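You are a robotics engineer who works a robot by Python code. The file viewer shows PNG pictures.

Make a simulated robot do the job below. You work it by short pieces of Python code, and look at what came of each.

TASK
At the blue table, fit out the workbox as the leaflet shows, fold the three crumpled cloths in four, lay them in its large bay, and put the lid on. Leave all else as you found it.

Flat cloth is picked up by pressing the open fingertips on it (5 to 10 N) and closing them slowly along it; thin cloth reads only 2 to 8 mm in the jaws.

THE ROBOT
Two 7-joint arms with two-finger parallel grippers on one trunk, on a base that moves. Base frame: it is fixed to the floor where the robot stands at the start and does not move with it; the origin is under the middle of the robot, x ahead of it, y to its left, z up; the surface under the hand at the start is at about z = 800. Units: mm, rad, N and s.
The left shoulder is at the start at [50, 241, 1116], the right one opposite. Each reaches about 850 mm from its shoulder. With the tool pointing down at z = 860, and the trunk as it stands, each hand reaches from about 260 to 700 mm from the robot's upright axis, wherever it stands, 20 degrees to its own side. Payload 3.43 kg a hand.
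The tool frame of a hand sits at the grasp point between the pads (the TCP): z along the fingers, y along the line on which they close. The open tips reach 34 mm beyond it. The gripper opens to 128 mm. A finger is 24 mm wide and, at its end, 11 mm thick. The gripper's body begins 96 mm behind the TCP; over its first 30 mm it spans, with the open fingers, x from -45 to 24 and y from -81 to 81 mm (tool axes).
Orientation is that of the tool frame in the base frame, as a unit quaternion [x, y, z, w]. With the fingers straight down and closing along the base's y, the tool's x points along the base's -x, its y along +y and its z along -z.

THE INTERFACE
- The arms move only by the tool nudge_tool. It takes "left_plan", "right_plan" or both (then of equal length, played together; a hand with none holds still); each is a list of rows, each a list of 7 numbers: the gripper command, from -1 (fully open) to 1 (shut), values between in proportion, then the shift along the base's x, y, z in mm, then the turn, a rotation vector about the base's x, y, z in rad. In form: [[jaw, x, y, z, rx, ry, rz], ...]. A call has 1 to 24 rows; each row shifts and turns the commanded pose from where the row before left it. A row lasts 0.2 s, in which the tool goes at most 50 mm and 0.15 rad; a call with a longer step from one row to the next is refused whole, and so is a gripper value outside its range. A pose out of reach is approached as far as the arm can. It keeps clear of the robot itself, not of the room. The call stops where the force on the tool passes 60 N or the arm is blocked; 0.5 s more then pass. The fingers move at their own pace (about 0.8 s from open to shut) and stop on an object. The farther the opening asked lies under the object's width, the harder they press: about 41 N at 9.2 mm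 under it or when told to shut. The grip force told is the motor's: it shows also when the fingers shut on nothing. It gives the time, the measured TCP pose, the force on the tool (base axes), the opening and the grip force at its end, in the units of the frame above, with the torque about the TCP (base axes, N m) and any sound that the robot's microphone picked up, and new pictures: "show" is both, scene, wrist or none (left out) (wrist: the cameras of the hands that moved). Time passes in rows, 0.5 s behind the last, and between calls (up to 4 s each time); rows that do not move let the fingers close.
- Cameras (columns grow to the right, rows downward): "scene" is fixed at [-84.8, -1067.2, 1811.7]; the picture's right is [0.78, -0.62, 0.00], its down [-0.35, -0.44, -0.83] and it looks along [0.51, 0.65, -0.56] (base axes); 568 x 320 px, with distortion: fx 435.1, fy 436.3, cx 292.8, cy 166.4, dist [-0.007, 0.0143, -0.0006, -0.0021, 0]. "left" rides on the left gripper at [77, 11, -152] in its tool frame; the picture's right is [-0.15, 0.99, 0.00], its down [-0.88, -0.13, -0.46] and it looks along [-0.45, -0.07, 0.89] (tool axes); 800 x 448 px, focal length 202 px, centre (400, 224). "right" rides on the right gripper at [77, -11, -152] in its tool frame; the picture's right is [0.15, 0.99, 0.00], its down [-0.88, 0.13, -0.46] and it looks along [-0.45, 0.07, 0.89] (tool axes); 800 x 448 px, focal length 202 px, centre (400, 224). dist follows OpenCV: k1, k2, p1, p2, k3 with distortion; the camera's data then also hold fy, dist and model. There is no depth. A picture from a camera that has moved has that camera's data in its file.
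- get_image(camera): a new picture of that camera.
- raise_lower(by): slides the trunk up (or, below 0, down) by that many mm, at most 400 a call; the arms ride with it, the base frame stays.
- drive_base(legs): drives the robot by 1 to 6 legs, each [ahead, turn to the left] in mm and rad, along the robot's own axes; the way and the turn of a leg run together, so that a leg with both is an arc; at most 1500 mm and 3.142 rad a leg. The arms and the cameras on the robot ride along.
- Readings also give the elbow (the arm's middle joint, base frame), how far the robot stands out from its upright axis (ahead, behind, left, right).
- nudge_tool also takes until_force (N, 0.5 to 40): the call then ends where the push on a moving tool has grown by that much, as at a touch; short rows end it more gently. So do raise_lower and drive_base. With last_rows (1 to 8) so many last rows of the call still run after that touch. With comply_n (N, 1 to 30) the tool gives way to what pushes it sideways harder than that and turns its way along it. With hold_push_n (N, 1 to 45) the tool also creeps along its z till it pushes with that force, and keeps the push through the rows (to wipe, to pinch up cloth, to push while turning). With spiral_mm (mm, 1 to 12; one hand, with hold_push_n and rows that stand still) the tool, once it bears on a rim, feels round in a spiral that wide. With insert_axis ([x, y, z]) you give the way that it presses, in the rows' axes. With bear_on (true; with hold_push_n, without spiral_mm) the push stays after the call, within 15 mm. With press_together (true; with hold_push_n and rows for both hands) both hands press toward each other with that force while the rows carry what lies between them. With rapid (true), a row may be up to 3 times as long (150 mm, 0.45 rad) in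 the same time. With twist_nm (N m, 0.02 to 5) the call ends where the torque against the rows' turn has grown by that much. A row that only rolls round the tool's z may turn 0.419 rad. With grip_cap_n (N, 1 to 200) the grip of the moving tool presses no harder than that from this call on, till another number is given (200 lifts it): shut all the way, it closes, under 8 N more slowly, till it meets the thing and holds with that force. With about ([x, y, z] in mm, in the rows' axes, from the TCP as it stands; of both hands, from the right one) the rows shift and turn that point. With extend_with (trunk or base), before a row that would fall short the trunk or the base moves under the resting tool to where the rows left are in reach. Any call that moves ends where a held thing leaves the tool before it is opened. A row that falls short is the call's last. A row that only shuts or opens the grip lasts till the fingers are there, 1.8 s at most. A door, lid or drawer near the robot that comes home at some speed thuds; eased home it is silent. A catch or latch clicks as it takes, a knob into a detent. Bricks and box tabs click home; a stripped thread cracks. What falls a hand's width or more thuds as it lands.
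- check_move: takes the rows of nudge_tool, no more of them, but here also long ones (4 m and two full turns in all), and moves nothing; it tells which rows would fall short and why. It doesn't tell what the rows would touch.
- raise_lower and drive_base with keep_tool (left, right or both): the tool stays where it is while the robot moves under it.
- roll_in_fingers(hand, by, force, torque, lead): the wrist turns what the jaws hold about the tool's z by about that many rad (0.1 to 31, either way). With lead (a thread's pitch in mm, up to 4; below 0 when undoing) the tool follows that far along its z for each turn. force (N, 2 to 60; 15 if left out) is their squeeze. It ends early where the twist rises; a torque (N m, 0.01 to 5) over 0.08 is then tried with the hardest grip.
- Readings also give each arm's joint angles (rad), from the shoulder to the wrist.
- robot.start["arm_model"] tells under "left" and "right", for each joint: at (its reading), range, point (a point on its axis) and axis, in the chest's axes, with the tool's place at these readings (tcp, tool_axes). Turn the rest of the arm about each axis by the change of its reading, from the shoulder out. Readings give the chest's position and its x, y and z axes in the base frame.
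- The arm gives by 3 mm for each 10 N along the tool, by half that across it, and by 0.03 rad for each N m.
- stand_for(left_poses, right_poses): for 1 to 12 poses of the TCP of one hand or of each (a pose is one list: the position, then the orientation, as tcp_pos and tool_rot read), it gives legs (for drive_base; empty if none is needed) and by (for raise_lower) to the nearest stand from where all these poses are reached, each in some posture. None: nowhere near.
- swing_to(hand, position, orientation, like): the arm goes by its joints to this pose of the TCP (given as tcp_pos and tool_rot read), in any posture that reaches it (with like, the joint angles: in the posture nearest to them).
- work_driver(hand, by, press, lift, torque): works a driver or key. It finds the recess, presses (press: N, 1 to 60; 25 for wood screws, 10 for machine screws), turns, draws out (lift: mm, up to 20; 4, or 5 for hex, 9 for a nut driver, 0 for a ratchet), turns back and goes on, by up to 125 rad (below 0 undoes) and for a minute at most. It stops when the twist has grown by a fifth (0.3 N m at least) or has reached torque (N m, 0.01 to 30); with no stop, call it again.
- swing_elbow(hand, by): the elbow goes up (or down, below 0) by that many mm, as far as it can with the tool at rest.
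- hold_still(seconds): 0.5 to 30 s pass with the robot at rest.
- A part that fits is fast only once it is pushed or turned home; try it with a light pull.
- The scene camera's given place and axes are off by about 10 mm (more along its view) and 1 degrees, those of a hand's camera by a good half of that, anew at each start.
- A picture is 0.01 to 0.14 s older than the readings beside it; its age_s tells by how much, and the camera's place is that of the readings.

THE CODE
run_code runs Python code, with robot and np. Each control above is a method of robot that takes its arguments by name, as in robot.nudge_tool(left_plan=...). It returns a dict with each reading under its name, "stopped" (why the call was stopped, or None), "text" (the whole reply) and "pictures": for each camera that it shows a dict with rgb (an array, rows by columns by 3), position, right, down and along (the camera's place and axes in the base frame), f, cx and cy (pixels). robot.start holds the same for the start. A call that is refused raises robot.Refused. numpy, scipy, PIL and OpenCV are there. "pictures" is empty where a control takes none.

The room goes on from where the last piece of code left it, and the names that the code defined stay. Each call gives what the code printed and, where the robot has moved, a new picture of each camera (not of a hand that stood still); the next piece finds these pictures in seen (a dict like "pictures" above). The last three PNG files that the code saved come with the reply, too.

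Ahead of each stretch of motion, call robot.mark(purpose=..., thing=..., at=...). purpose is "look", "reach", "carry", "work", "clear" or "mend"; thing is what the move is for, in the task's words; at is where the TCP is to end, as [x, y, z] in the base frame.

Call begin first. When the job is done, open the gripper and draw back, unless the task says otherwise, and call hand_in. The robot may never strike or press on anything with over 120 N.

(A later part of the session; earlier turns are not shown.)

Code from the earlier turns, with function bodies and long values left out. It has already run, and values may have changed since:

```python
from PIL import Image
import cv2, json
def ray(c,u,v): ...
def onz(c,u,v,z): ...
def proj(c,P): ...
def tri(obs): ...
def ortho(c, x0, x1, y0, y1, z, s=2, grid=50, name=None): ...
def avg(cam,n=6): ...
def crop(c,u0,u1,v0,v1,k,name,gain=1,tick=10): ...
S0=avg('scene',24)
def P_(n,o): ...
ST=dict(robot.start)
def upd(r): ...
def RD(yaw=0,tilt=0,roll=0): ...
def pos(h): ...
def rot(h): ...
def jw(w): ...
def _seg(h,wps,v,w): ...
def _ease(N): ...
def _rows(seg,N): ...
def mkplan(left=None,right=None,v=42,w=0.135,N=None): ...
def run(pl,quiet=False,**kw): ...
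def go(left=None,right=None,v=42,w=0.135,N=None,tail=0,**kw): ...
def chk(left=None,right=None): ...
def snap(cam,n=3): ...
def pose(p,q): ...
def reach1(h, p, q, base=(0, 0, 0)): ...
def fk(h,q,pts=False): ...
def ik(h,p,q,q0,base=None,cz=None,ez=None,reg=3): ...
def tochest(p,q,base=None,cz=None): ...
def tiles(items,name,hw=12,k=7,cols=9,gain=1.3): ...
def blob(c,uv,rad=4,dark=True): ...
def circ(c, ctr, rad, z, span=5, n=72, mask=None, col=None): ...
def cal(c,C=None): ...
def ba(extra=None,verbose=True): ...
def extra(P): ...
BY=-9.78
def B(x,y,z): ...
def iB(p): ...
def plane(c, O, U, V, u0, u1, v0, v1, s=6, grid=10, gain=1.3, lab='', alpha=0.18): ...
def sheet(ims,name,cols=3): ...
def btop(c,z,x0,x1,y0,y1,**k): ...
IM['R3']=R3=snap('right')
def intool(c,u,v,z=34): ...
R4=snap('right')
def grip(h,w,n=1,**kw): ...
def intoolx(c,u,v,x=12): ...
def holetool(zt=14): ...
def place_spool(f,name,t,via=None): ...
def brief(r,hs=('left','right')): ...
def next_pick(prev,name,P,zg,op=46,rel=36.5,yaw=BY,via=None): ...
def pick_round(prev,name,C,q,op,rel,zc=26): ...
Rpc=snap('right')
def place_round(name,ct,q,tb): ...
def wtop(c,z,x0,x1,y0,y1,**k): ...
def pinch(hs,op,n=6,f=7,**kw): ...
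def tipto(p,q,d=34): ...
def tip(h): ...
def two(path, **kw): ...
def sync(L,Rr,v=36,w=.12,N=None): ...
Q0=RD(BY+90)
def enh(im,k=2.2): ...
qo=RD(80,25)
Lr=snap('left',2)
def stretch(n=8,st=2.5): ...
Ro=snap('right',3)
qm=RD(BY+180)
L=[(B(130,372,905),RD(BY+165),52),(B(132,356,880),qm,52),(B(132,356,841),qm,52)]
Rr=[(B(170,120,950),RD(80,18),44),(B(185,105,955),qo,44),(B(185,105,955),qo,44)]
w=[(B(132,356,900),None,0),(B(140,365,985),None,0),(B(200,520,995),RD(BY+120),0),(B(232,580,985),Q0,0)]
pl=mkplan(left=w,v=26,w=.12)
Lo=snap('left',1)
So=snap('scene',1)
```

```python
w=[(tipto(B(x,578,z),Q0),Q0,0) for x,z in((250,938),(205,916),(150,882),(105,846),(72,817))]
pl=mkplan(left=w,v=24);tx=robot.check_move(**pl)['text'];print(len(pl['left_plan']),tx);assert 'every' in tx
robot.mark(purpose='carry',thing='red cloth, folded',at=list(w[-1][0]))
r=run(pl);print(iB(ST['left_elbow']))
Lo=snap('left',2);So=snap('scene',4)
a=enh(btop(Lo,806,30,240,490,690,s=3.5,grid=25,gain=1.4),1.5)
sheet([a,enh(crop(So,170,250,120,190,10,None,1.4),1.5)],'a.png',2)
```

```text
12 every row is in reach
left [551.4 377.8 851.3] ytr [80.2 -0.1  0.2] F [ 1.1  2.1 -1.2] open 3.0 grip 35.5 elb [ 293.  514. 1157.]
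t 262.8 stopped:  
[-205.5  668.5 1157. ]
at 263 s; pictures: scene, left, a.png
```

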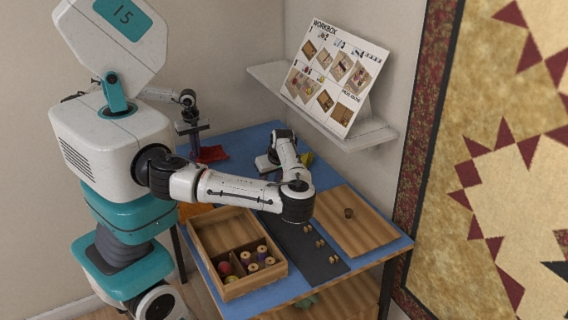

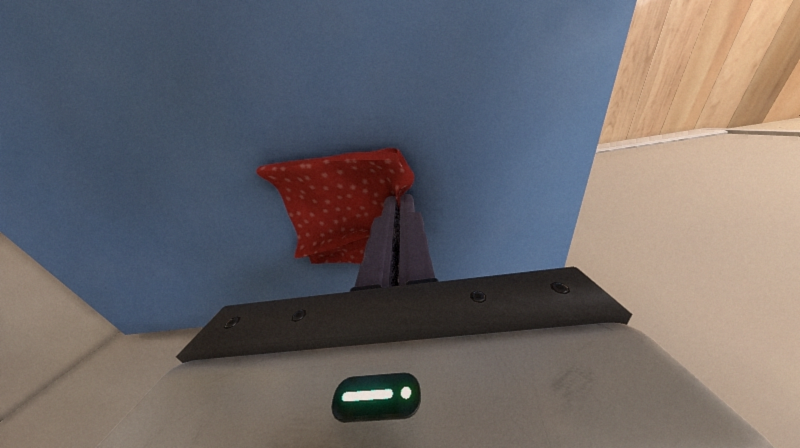

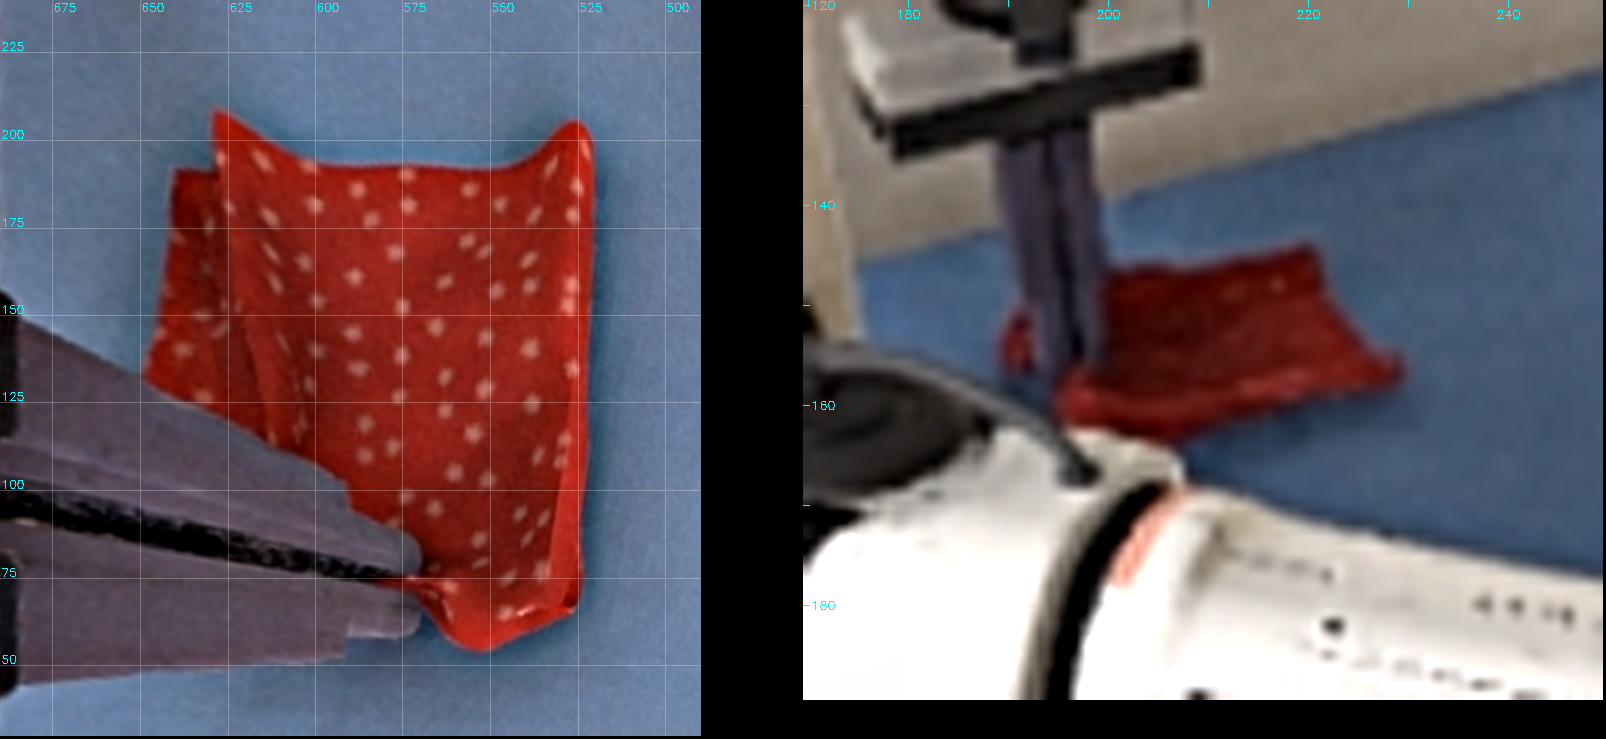

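```python
robot.mark(purpose='clear',thing='red cloth, folded',at=list(B(110,570,940)))
r=run({'left_plan':[[jw(44),0,0,0,0,0,0]]*2},quiet=True)
r=go(left=[(pos('left')+[0,0,45],None,44),(B(125,575,945),None,44)],v=28)
Lpark2=Lo=snap('left',3);So=snap('scene',4);Ro=snap('right',3)
a=enh(btop(Lo,806,30,240,490,690,s=3.5,grid=25,gain=1.4),1.5)
sheet([a,enh(crop(So,170,250,120,190,10,None,1.4),1.5)],'a.png',2)
sheet([enh(btop(c,806,270,540,190,440,s=2.4,grid=50,gain=g),1.4) for c,g in((Rpc,1.3),(R4,1.3),(Lr,1.3),(Ro,1.3),(S0,1.4),(R3,1.3))],'b.png',3)
```

```text
left [602.8 365.3 944.7] ytr [80.3 -0.1  0.2] F [-1.   1.7 -3.1] open 44.6 grip 0.1 elb [ 332.  493. 1191.]
t 265.3 stopped:
at 265 s; pictures: scene, left, a.png, b.png
```

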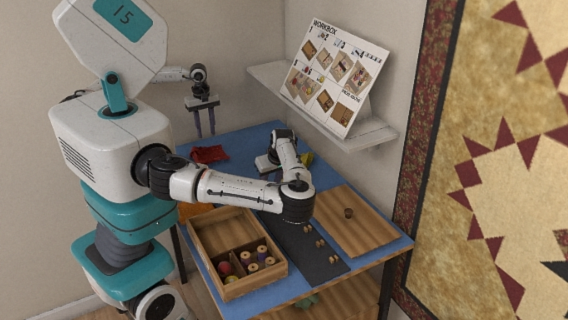

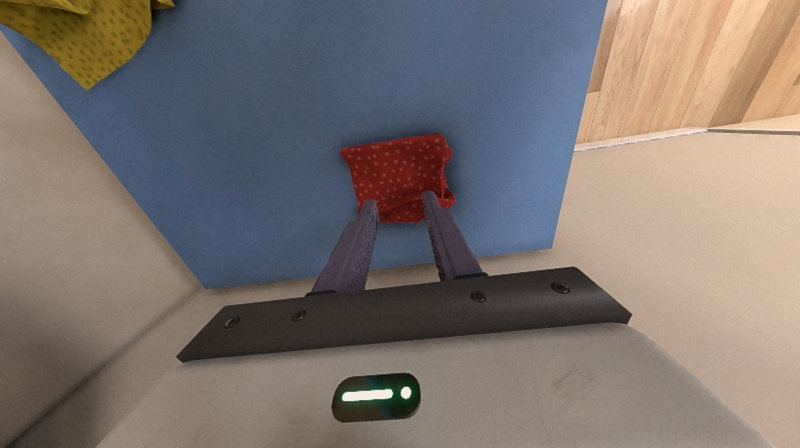

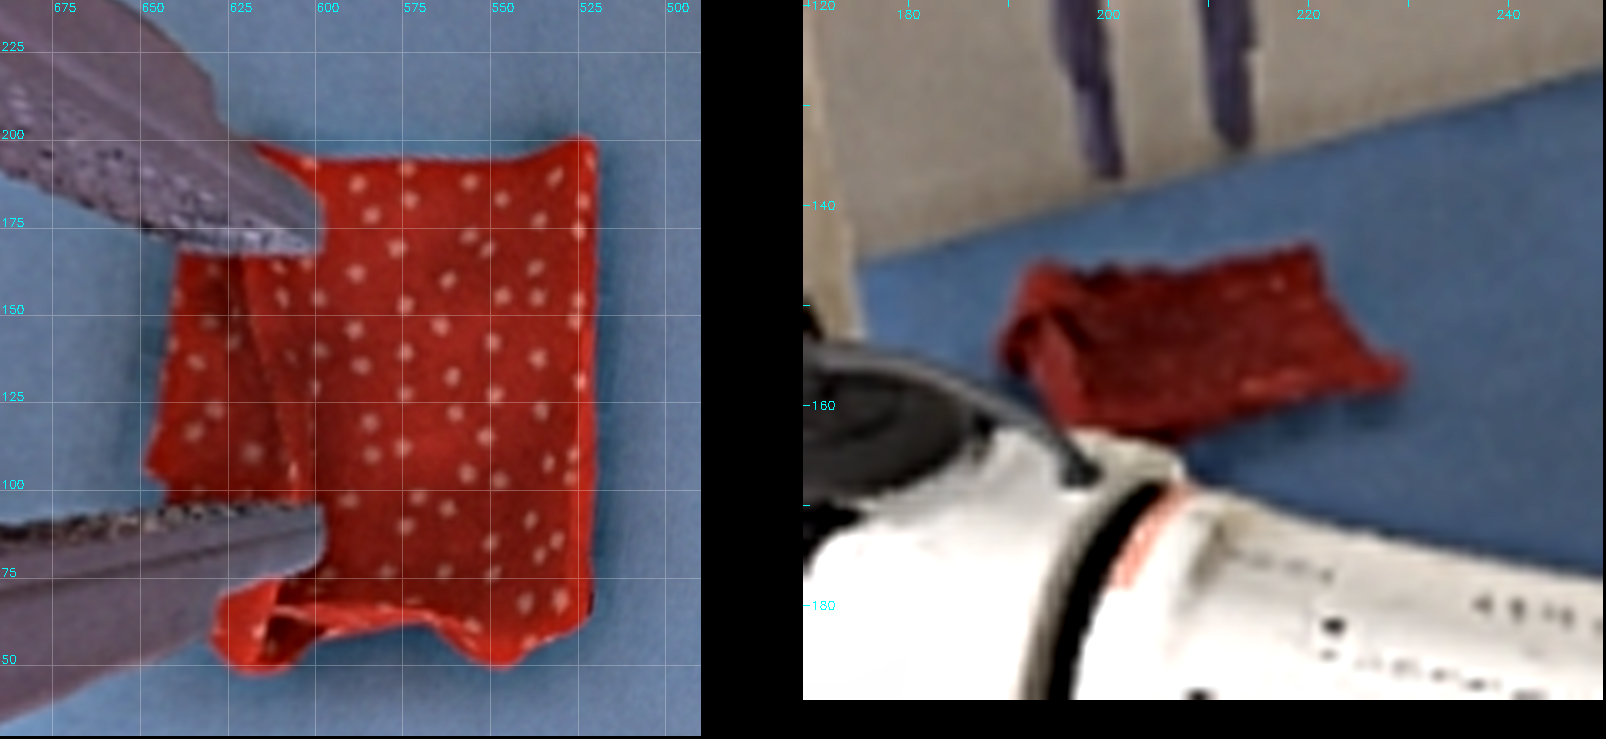

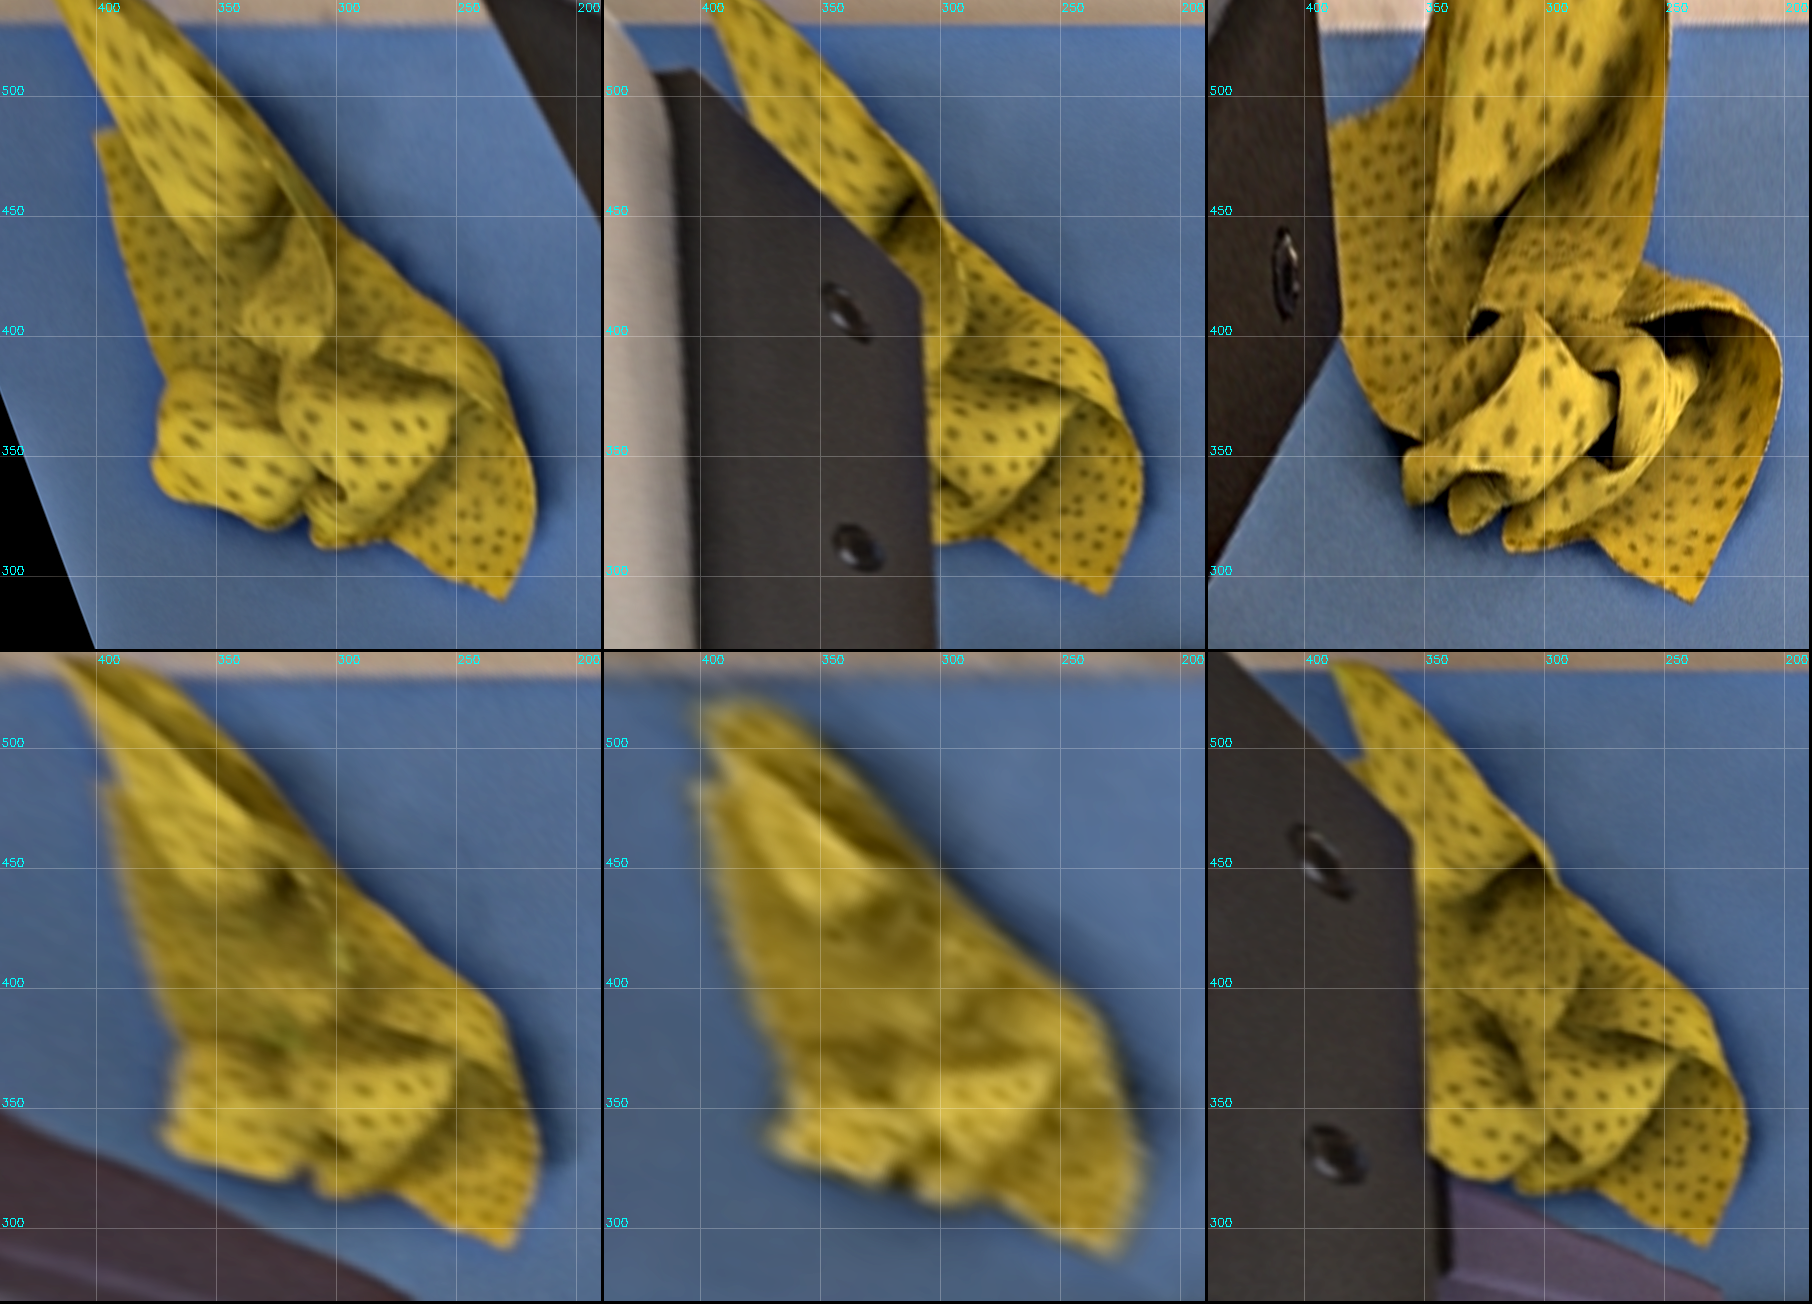

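```python
qy=RD(BY+62,7)
robot.mark(purpose='reach',thing='yellow cloth',at=list(tipto(B(324,238,801),qy)))
Rr=[(tipto(B(265,200,880),qy),RD(BY+66,10),44),(tipto(B(315,235,842),qy),qy,44),(tipto(B(324,238,826),qy),qy,44)]
L=[(B(160,520,960),RD(BY+100,-8),44),(B(180,490,960),RD(BY+110,-15),44),(B(182,488,960),RD(BY+110,-15),44)]
pl=sync(L,Rr,v=30);print(len(pl['left_plan']),robot.check_move(**pl)['text'])
r=run(pl)
Ro=snap('right',4);Lo=snap('left',4)
sheet([enh(btop(c,803,260,460,180,400,s=4,grid=25,gain=g),1.4) for c,g in((Ro,1.3),(Lo,1.3))],'b.png',3)
```

```text
10 every row is in reach
left [644.8 270.2 960. ] ytr [100.2 -14.8  -0.2] F [-0.7  2.9 -1.6] open 44.6 grip 0.0 elb [ 364.  462. 1179.]
right [738.8  -4.2 860. ] ytr [52.3  7.4 -0. ] F [ 0.  -0.1 -0.1] open 43.9 grip 0.1 elb [ 509. -236. 1147.]
t 267.8 stopped:
at 268 s; pictures: scene, right, left, b.png
```

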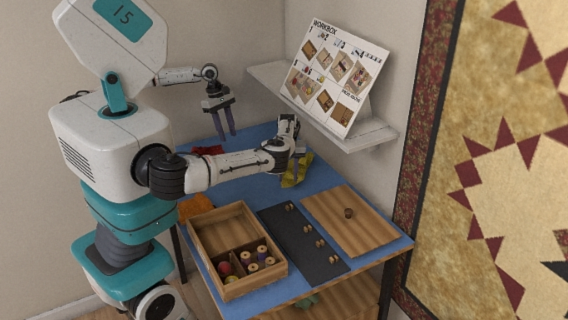

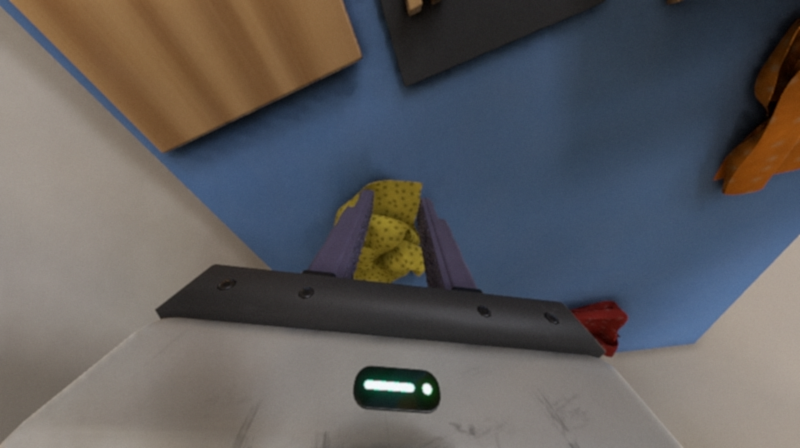

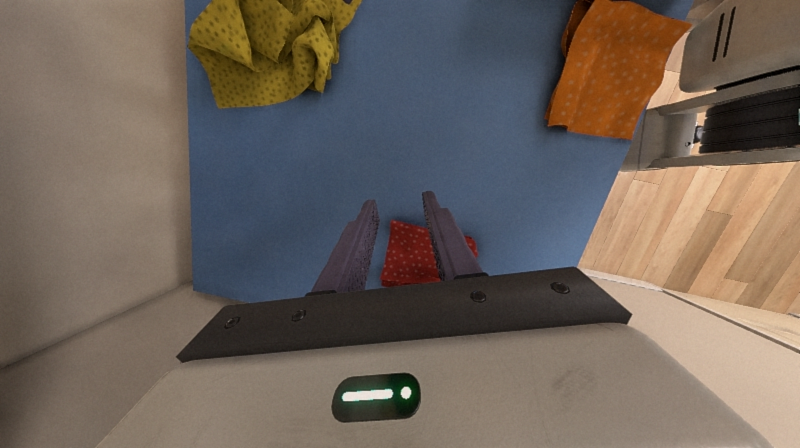

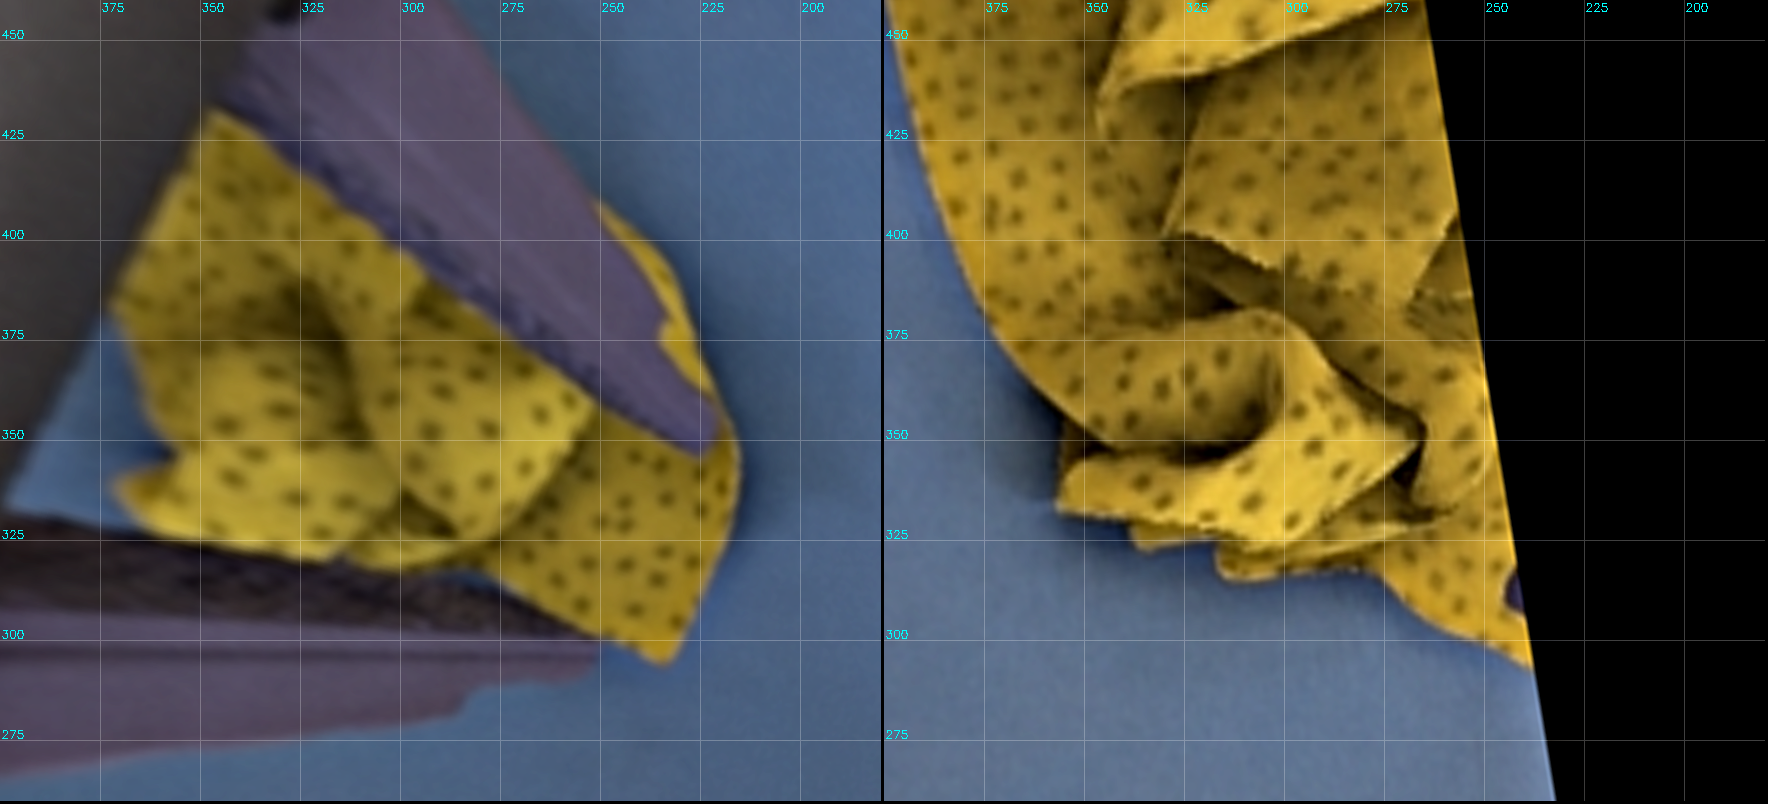

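```python
import inspect
print(pos('left'),pos('right'))
```

```text
[644.8 270.2 960. ] [738.8  -4.2 860. ]
at 268 s; pictures: none, as the robot has not moved
```

```python
Ra=snap('right');La=snap('left');Sa=snap('scene')
from PIL import Image
Image.fromarray(Ra['rgb']).resize((1600,896),Image.LANCZOS).save('r.png')
Image.fromarray(La['rgb']).resize((1600,896),Image.LANCZOS).save('l.png')
Image.fromarray(Sa['rgb']).resize((1704,960),Image.LANCZOS).save('s.png')
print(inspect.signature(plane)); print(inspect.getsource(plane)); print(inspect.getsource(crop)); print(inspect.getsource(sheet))
```

```text
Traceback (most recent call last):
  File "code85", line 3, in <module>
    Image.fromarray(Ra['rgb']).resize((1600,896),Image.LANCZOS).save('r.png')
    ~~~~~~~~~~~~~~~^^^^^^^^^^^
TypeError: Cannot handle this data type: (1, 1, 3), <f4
at 268 s; pictures: none, as the robot has not moved
```

```python
def sv(c,name,k=2):
    a=np.clip(c['rgb'],0,255).astype(np.uint8)
    Image.fromarray(a).resize((int(a.shape[1]*k),int(a.shape[0]*k)),Image.LANCZOS).save(name)
sv(Ra,'r.png');sv(La,'l.png');sv(Sa,'s.png',3)
```

```text
at 268 s; pictures: r.png, l.png, s.png
```

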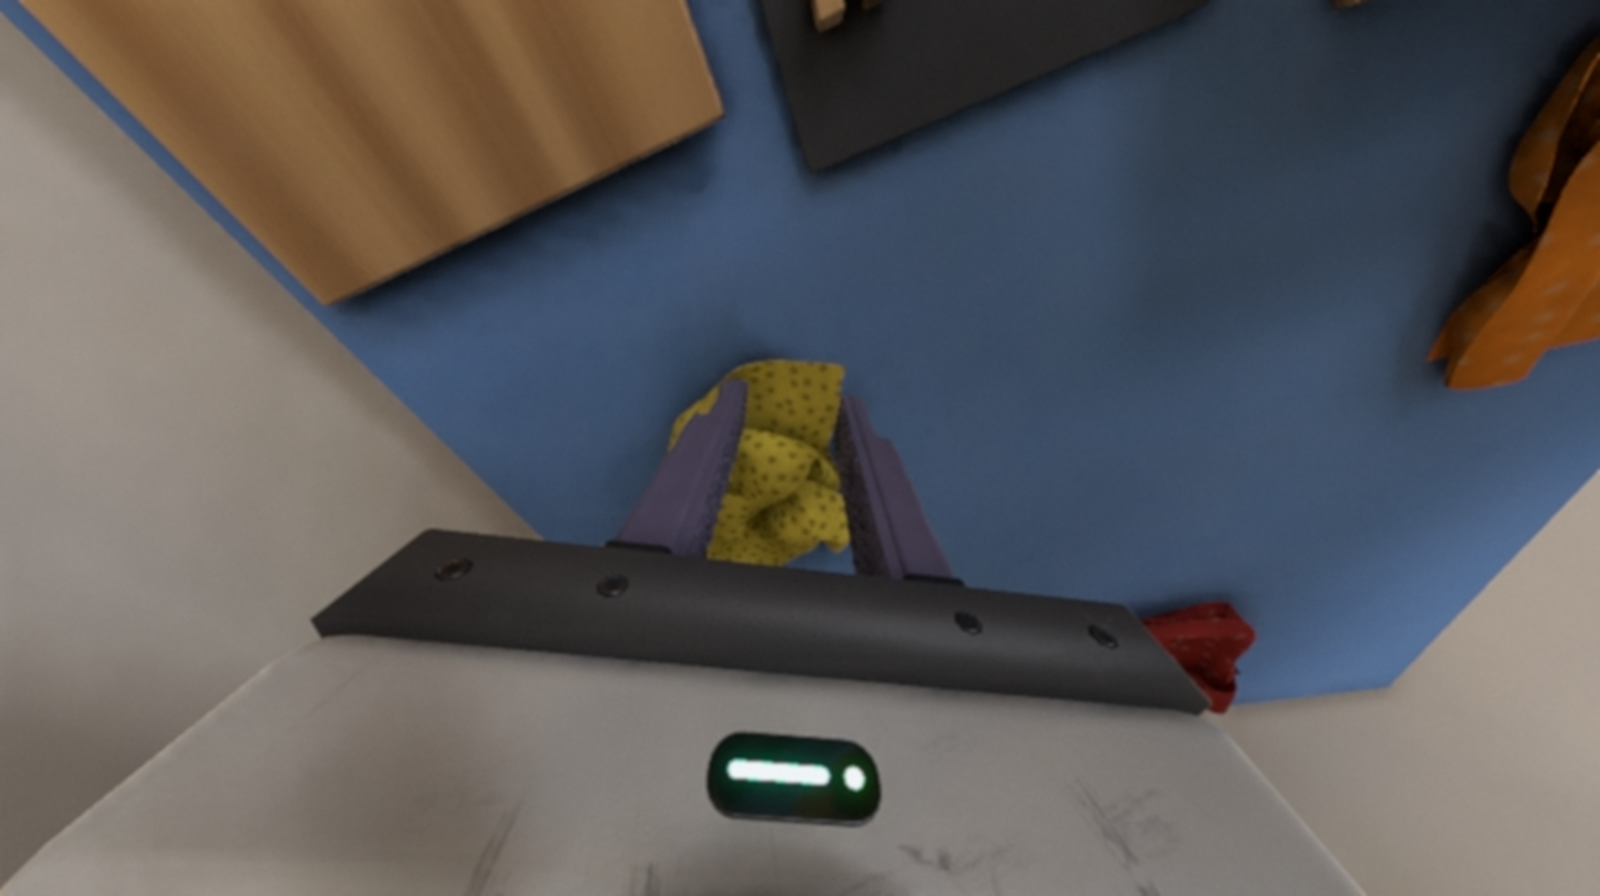

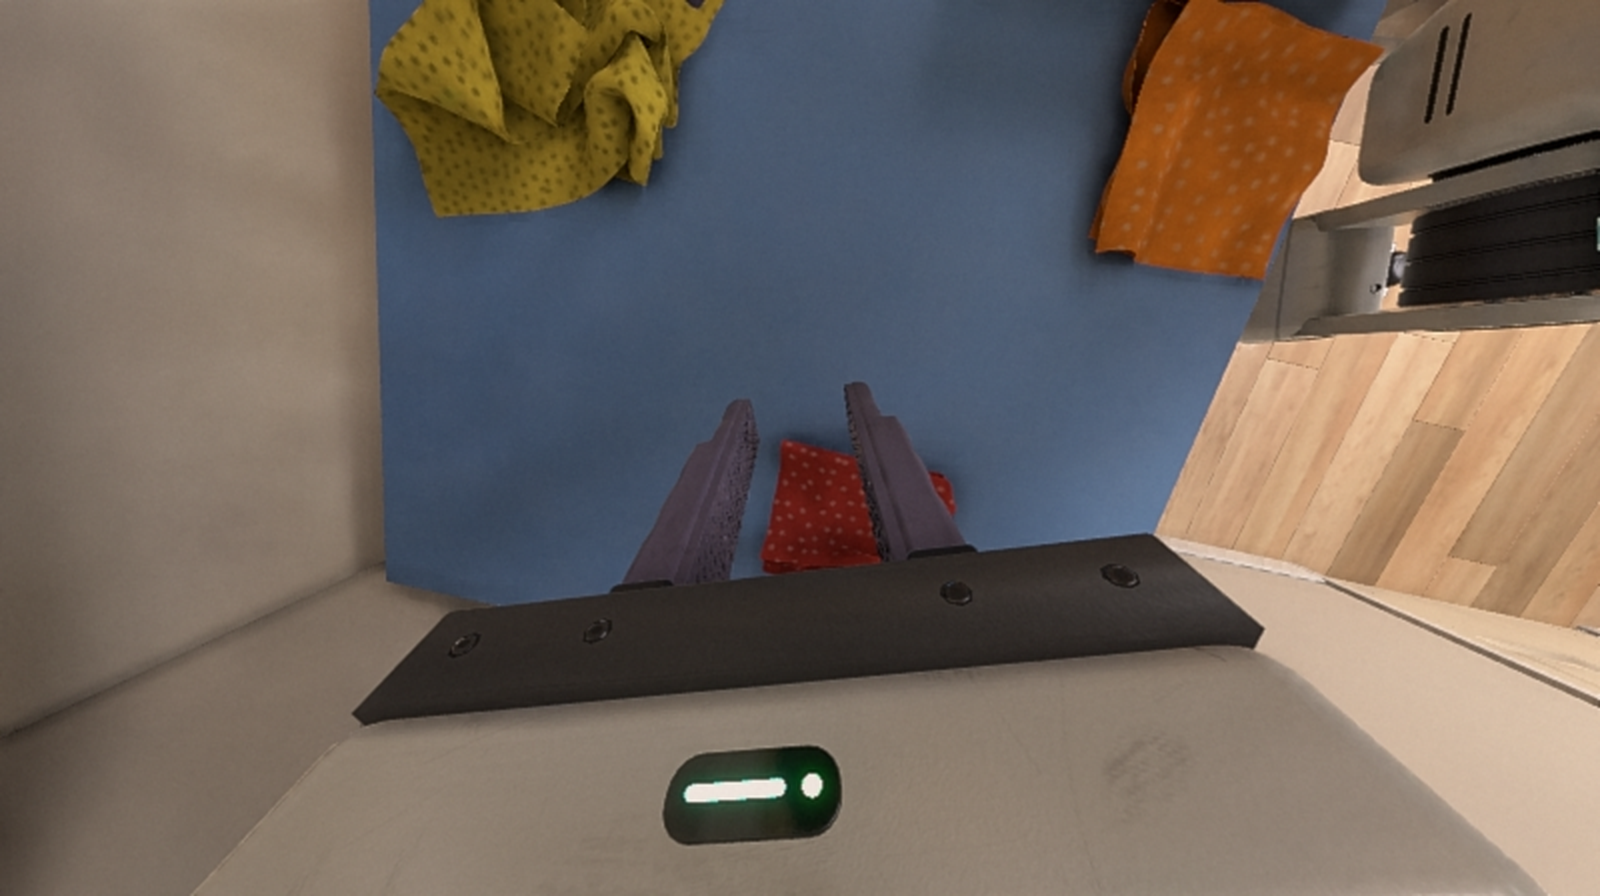

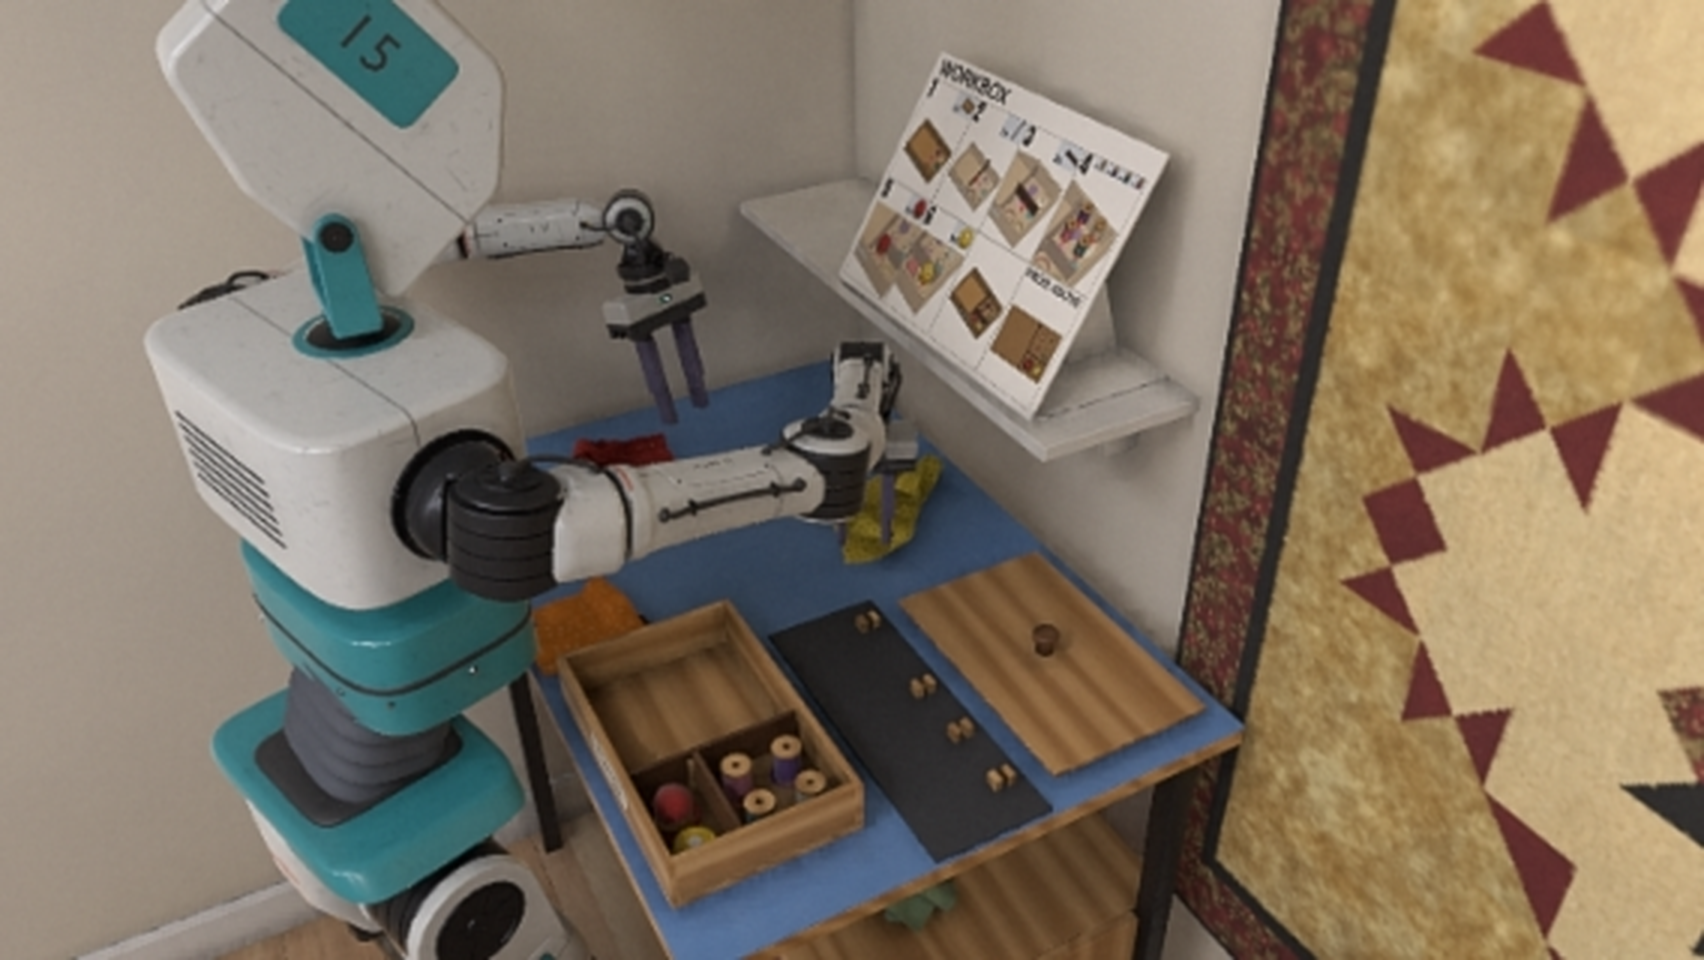

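```python
im=btop(Ra,802,260,420,170,330,s=5)
def foot(im,tipb,q,op,x1,y1,s):
    for sg in (1,-1):
        pts=[]
        for a,b in((-12,0),(12,0),(12,11),(-12,11)):
            p=iB(B(*tipb)+q.apply([a,sg*(op/2+b),0]))
            pts.append([(y1-p[1])*s,(x1-p[0])*s])
        cv2.polylines(im,[np.array(pts,np.int32)],True,(255,0,0),2)
foot(im,(326,238,802),qy,44,420,330,5)
im2=btop(La,805,260,540,170,430,s=3)
sheet([im,im2],'a.png',2)
```

```text
at 268 s; pictures: a.png
```

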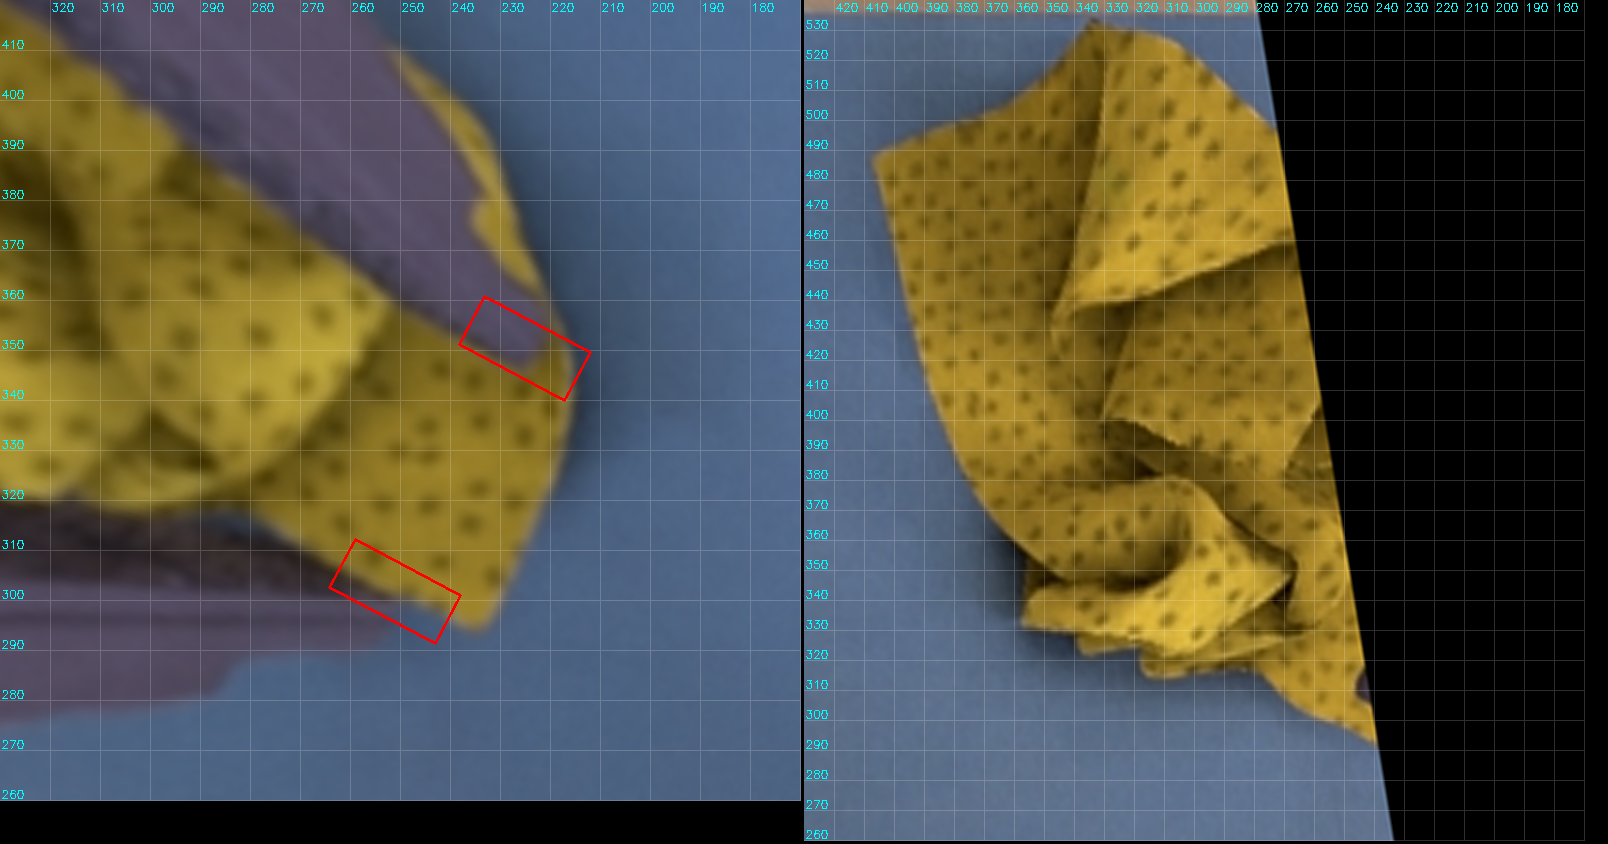

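```python
p=tipto(B(329.5,240,805),qy)
robot.mark(purpose='reach',thing='yellow cloth',at=[float(x) for x in p])
go(right=[(p,qy,44)],v=20)
r=pinch(['right'],44,n=7,f=8.5)
print(iB(tip('right')))
```

```text
right [745.2  -1.9 838.5] ytr [52.3  6.9  0. ] F [ 0.7 -0.5  0.7] open 43.9 grip 0.0 elb [ 507. -218. 1136.]
t 268.7 stopped:  
right [746.6  -0.7 836. ] ytr [52.2  6.8  0.1] F [ 0.  -0.5  7.7] open 1.7 grip 41.0 elb [ 506. -213. 1134.]
t 272.0 stopped:  
[330.8 241.9 802.2]
at 272 s; pictures: scene, right
```

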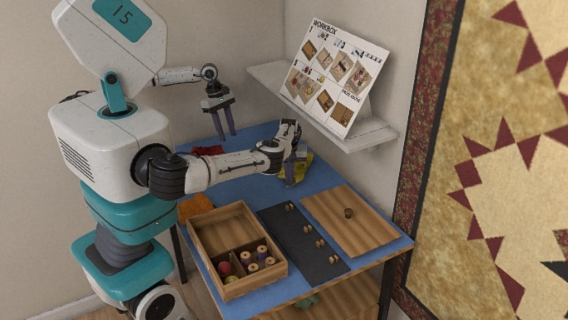

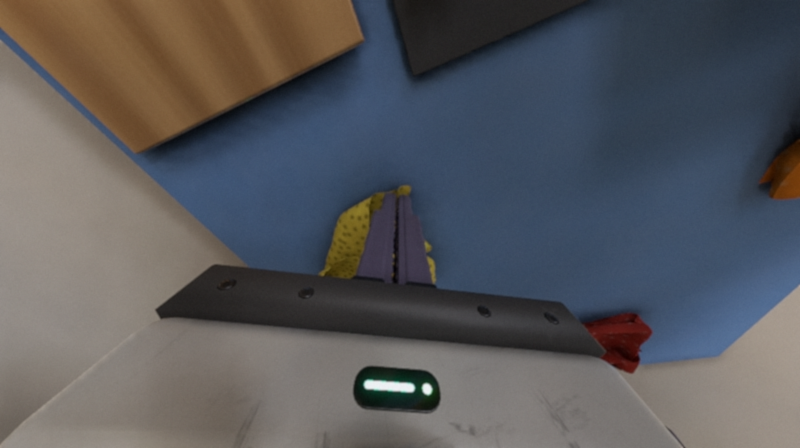

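```python
q1=RD(BY+68,10);q2=RD(BY+78,22);q3=RD(BY+80,30)
path=[(tipto(B(285,250,850),q1),q1,0),(tipto(B(225,280,960),q2),q2,0),(tipto(B(200,310,1150),q3),q3,0)]
chk(right=path)
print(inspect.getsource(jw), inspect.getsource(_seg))
```

```text
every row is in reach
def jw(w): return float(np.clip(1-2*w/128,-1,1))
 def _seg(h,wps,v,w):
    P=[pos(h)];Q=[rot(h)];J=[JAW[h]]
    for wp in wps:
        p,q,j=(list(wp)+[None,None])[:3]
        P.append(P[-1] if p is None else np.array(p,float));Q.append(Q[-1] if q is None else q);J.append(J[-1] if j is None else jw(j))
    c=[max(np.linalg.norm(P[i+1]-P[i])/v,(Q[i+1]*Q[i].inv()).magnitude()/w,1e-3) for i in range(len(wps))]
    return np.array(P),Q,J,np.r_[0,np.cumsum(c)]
at 272 s; pictures: scene
```

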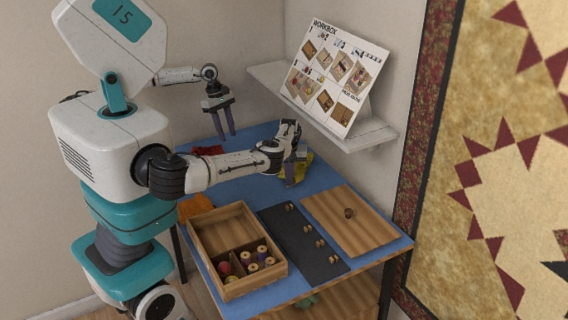

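```python
robot.mark(purpose='work',thing='yellow cloth',at=[float(x) for x in path[-1][0]])
go(right=path,v=40)
Ra=snap('right');La=snap('left');Sa=snap('scene')
sv(Ra,'r.png');sv(La,'l.png');crop(Sa,180,380,40,240,7,'s.png',gain=1.2);
```

```text
right [ 624.7   75.2 1175.1] ytr [70.3 30.  -0. ] F [ 0.4 -0.5 -0.9] open 1.7 grip 40.7 elb [ 502. -301. 1264.]
t 274.8 stopped:
at 276 s; pictures: scene, right, r.png, l.png, s.png
```

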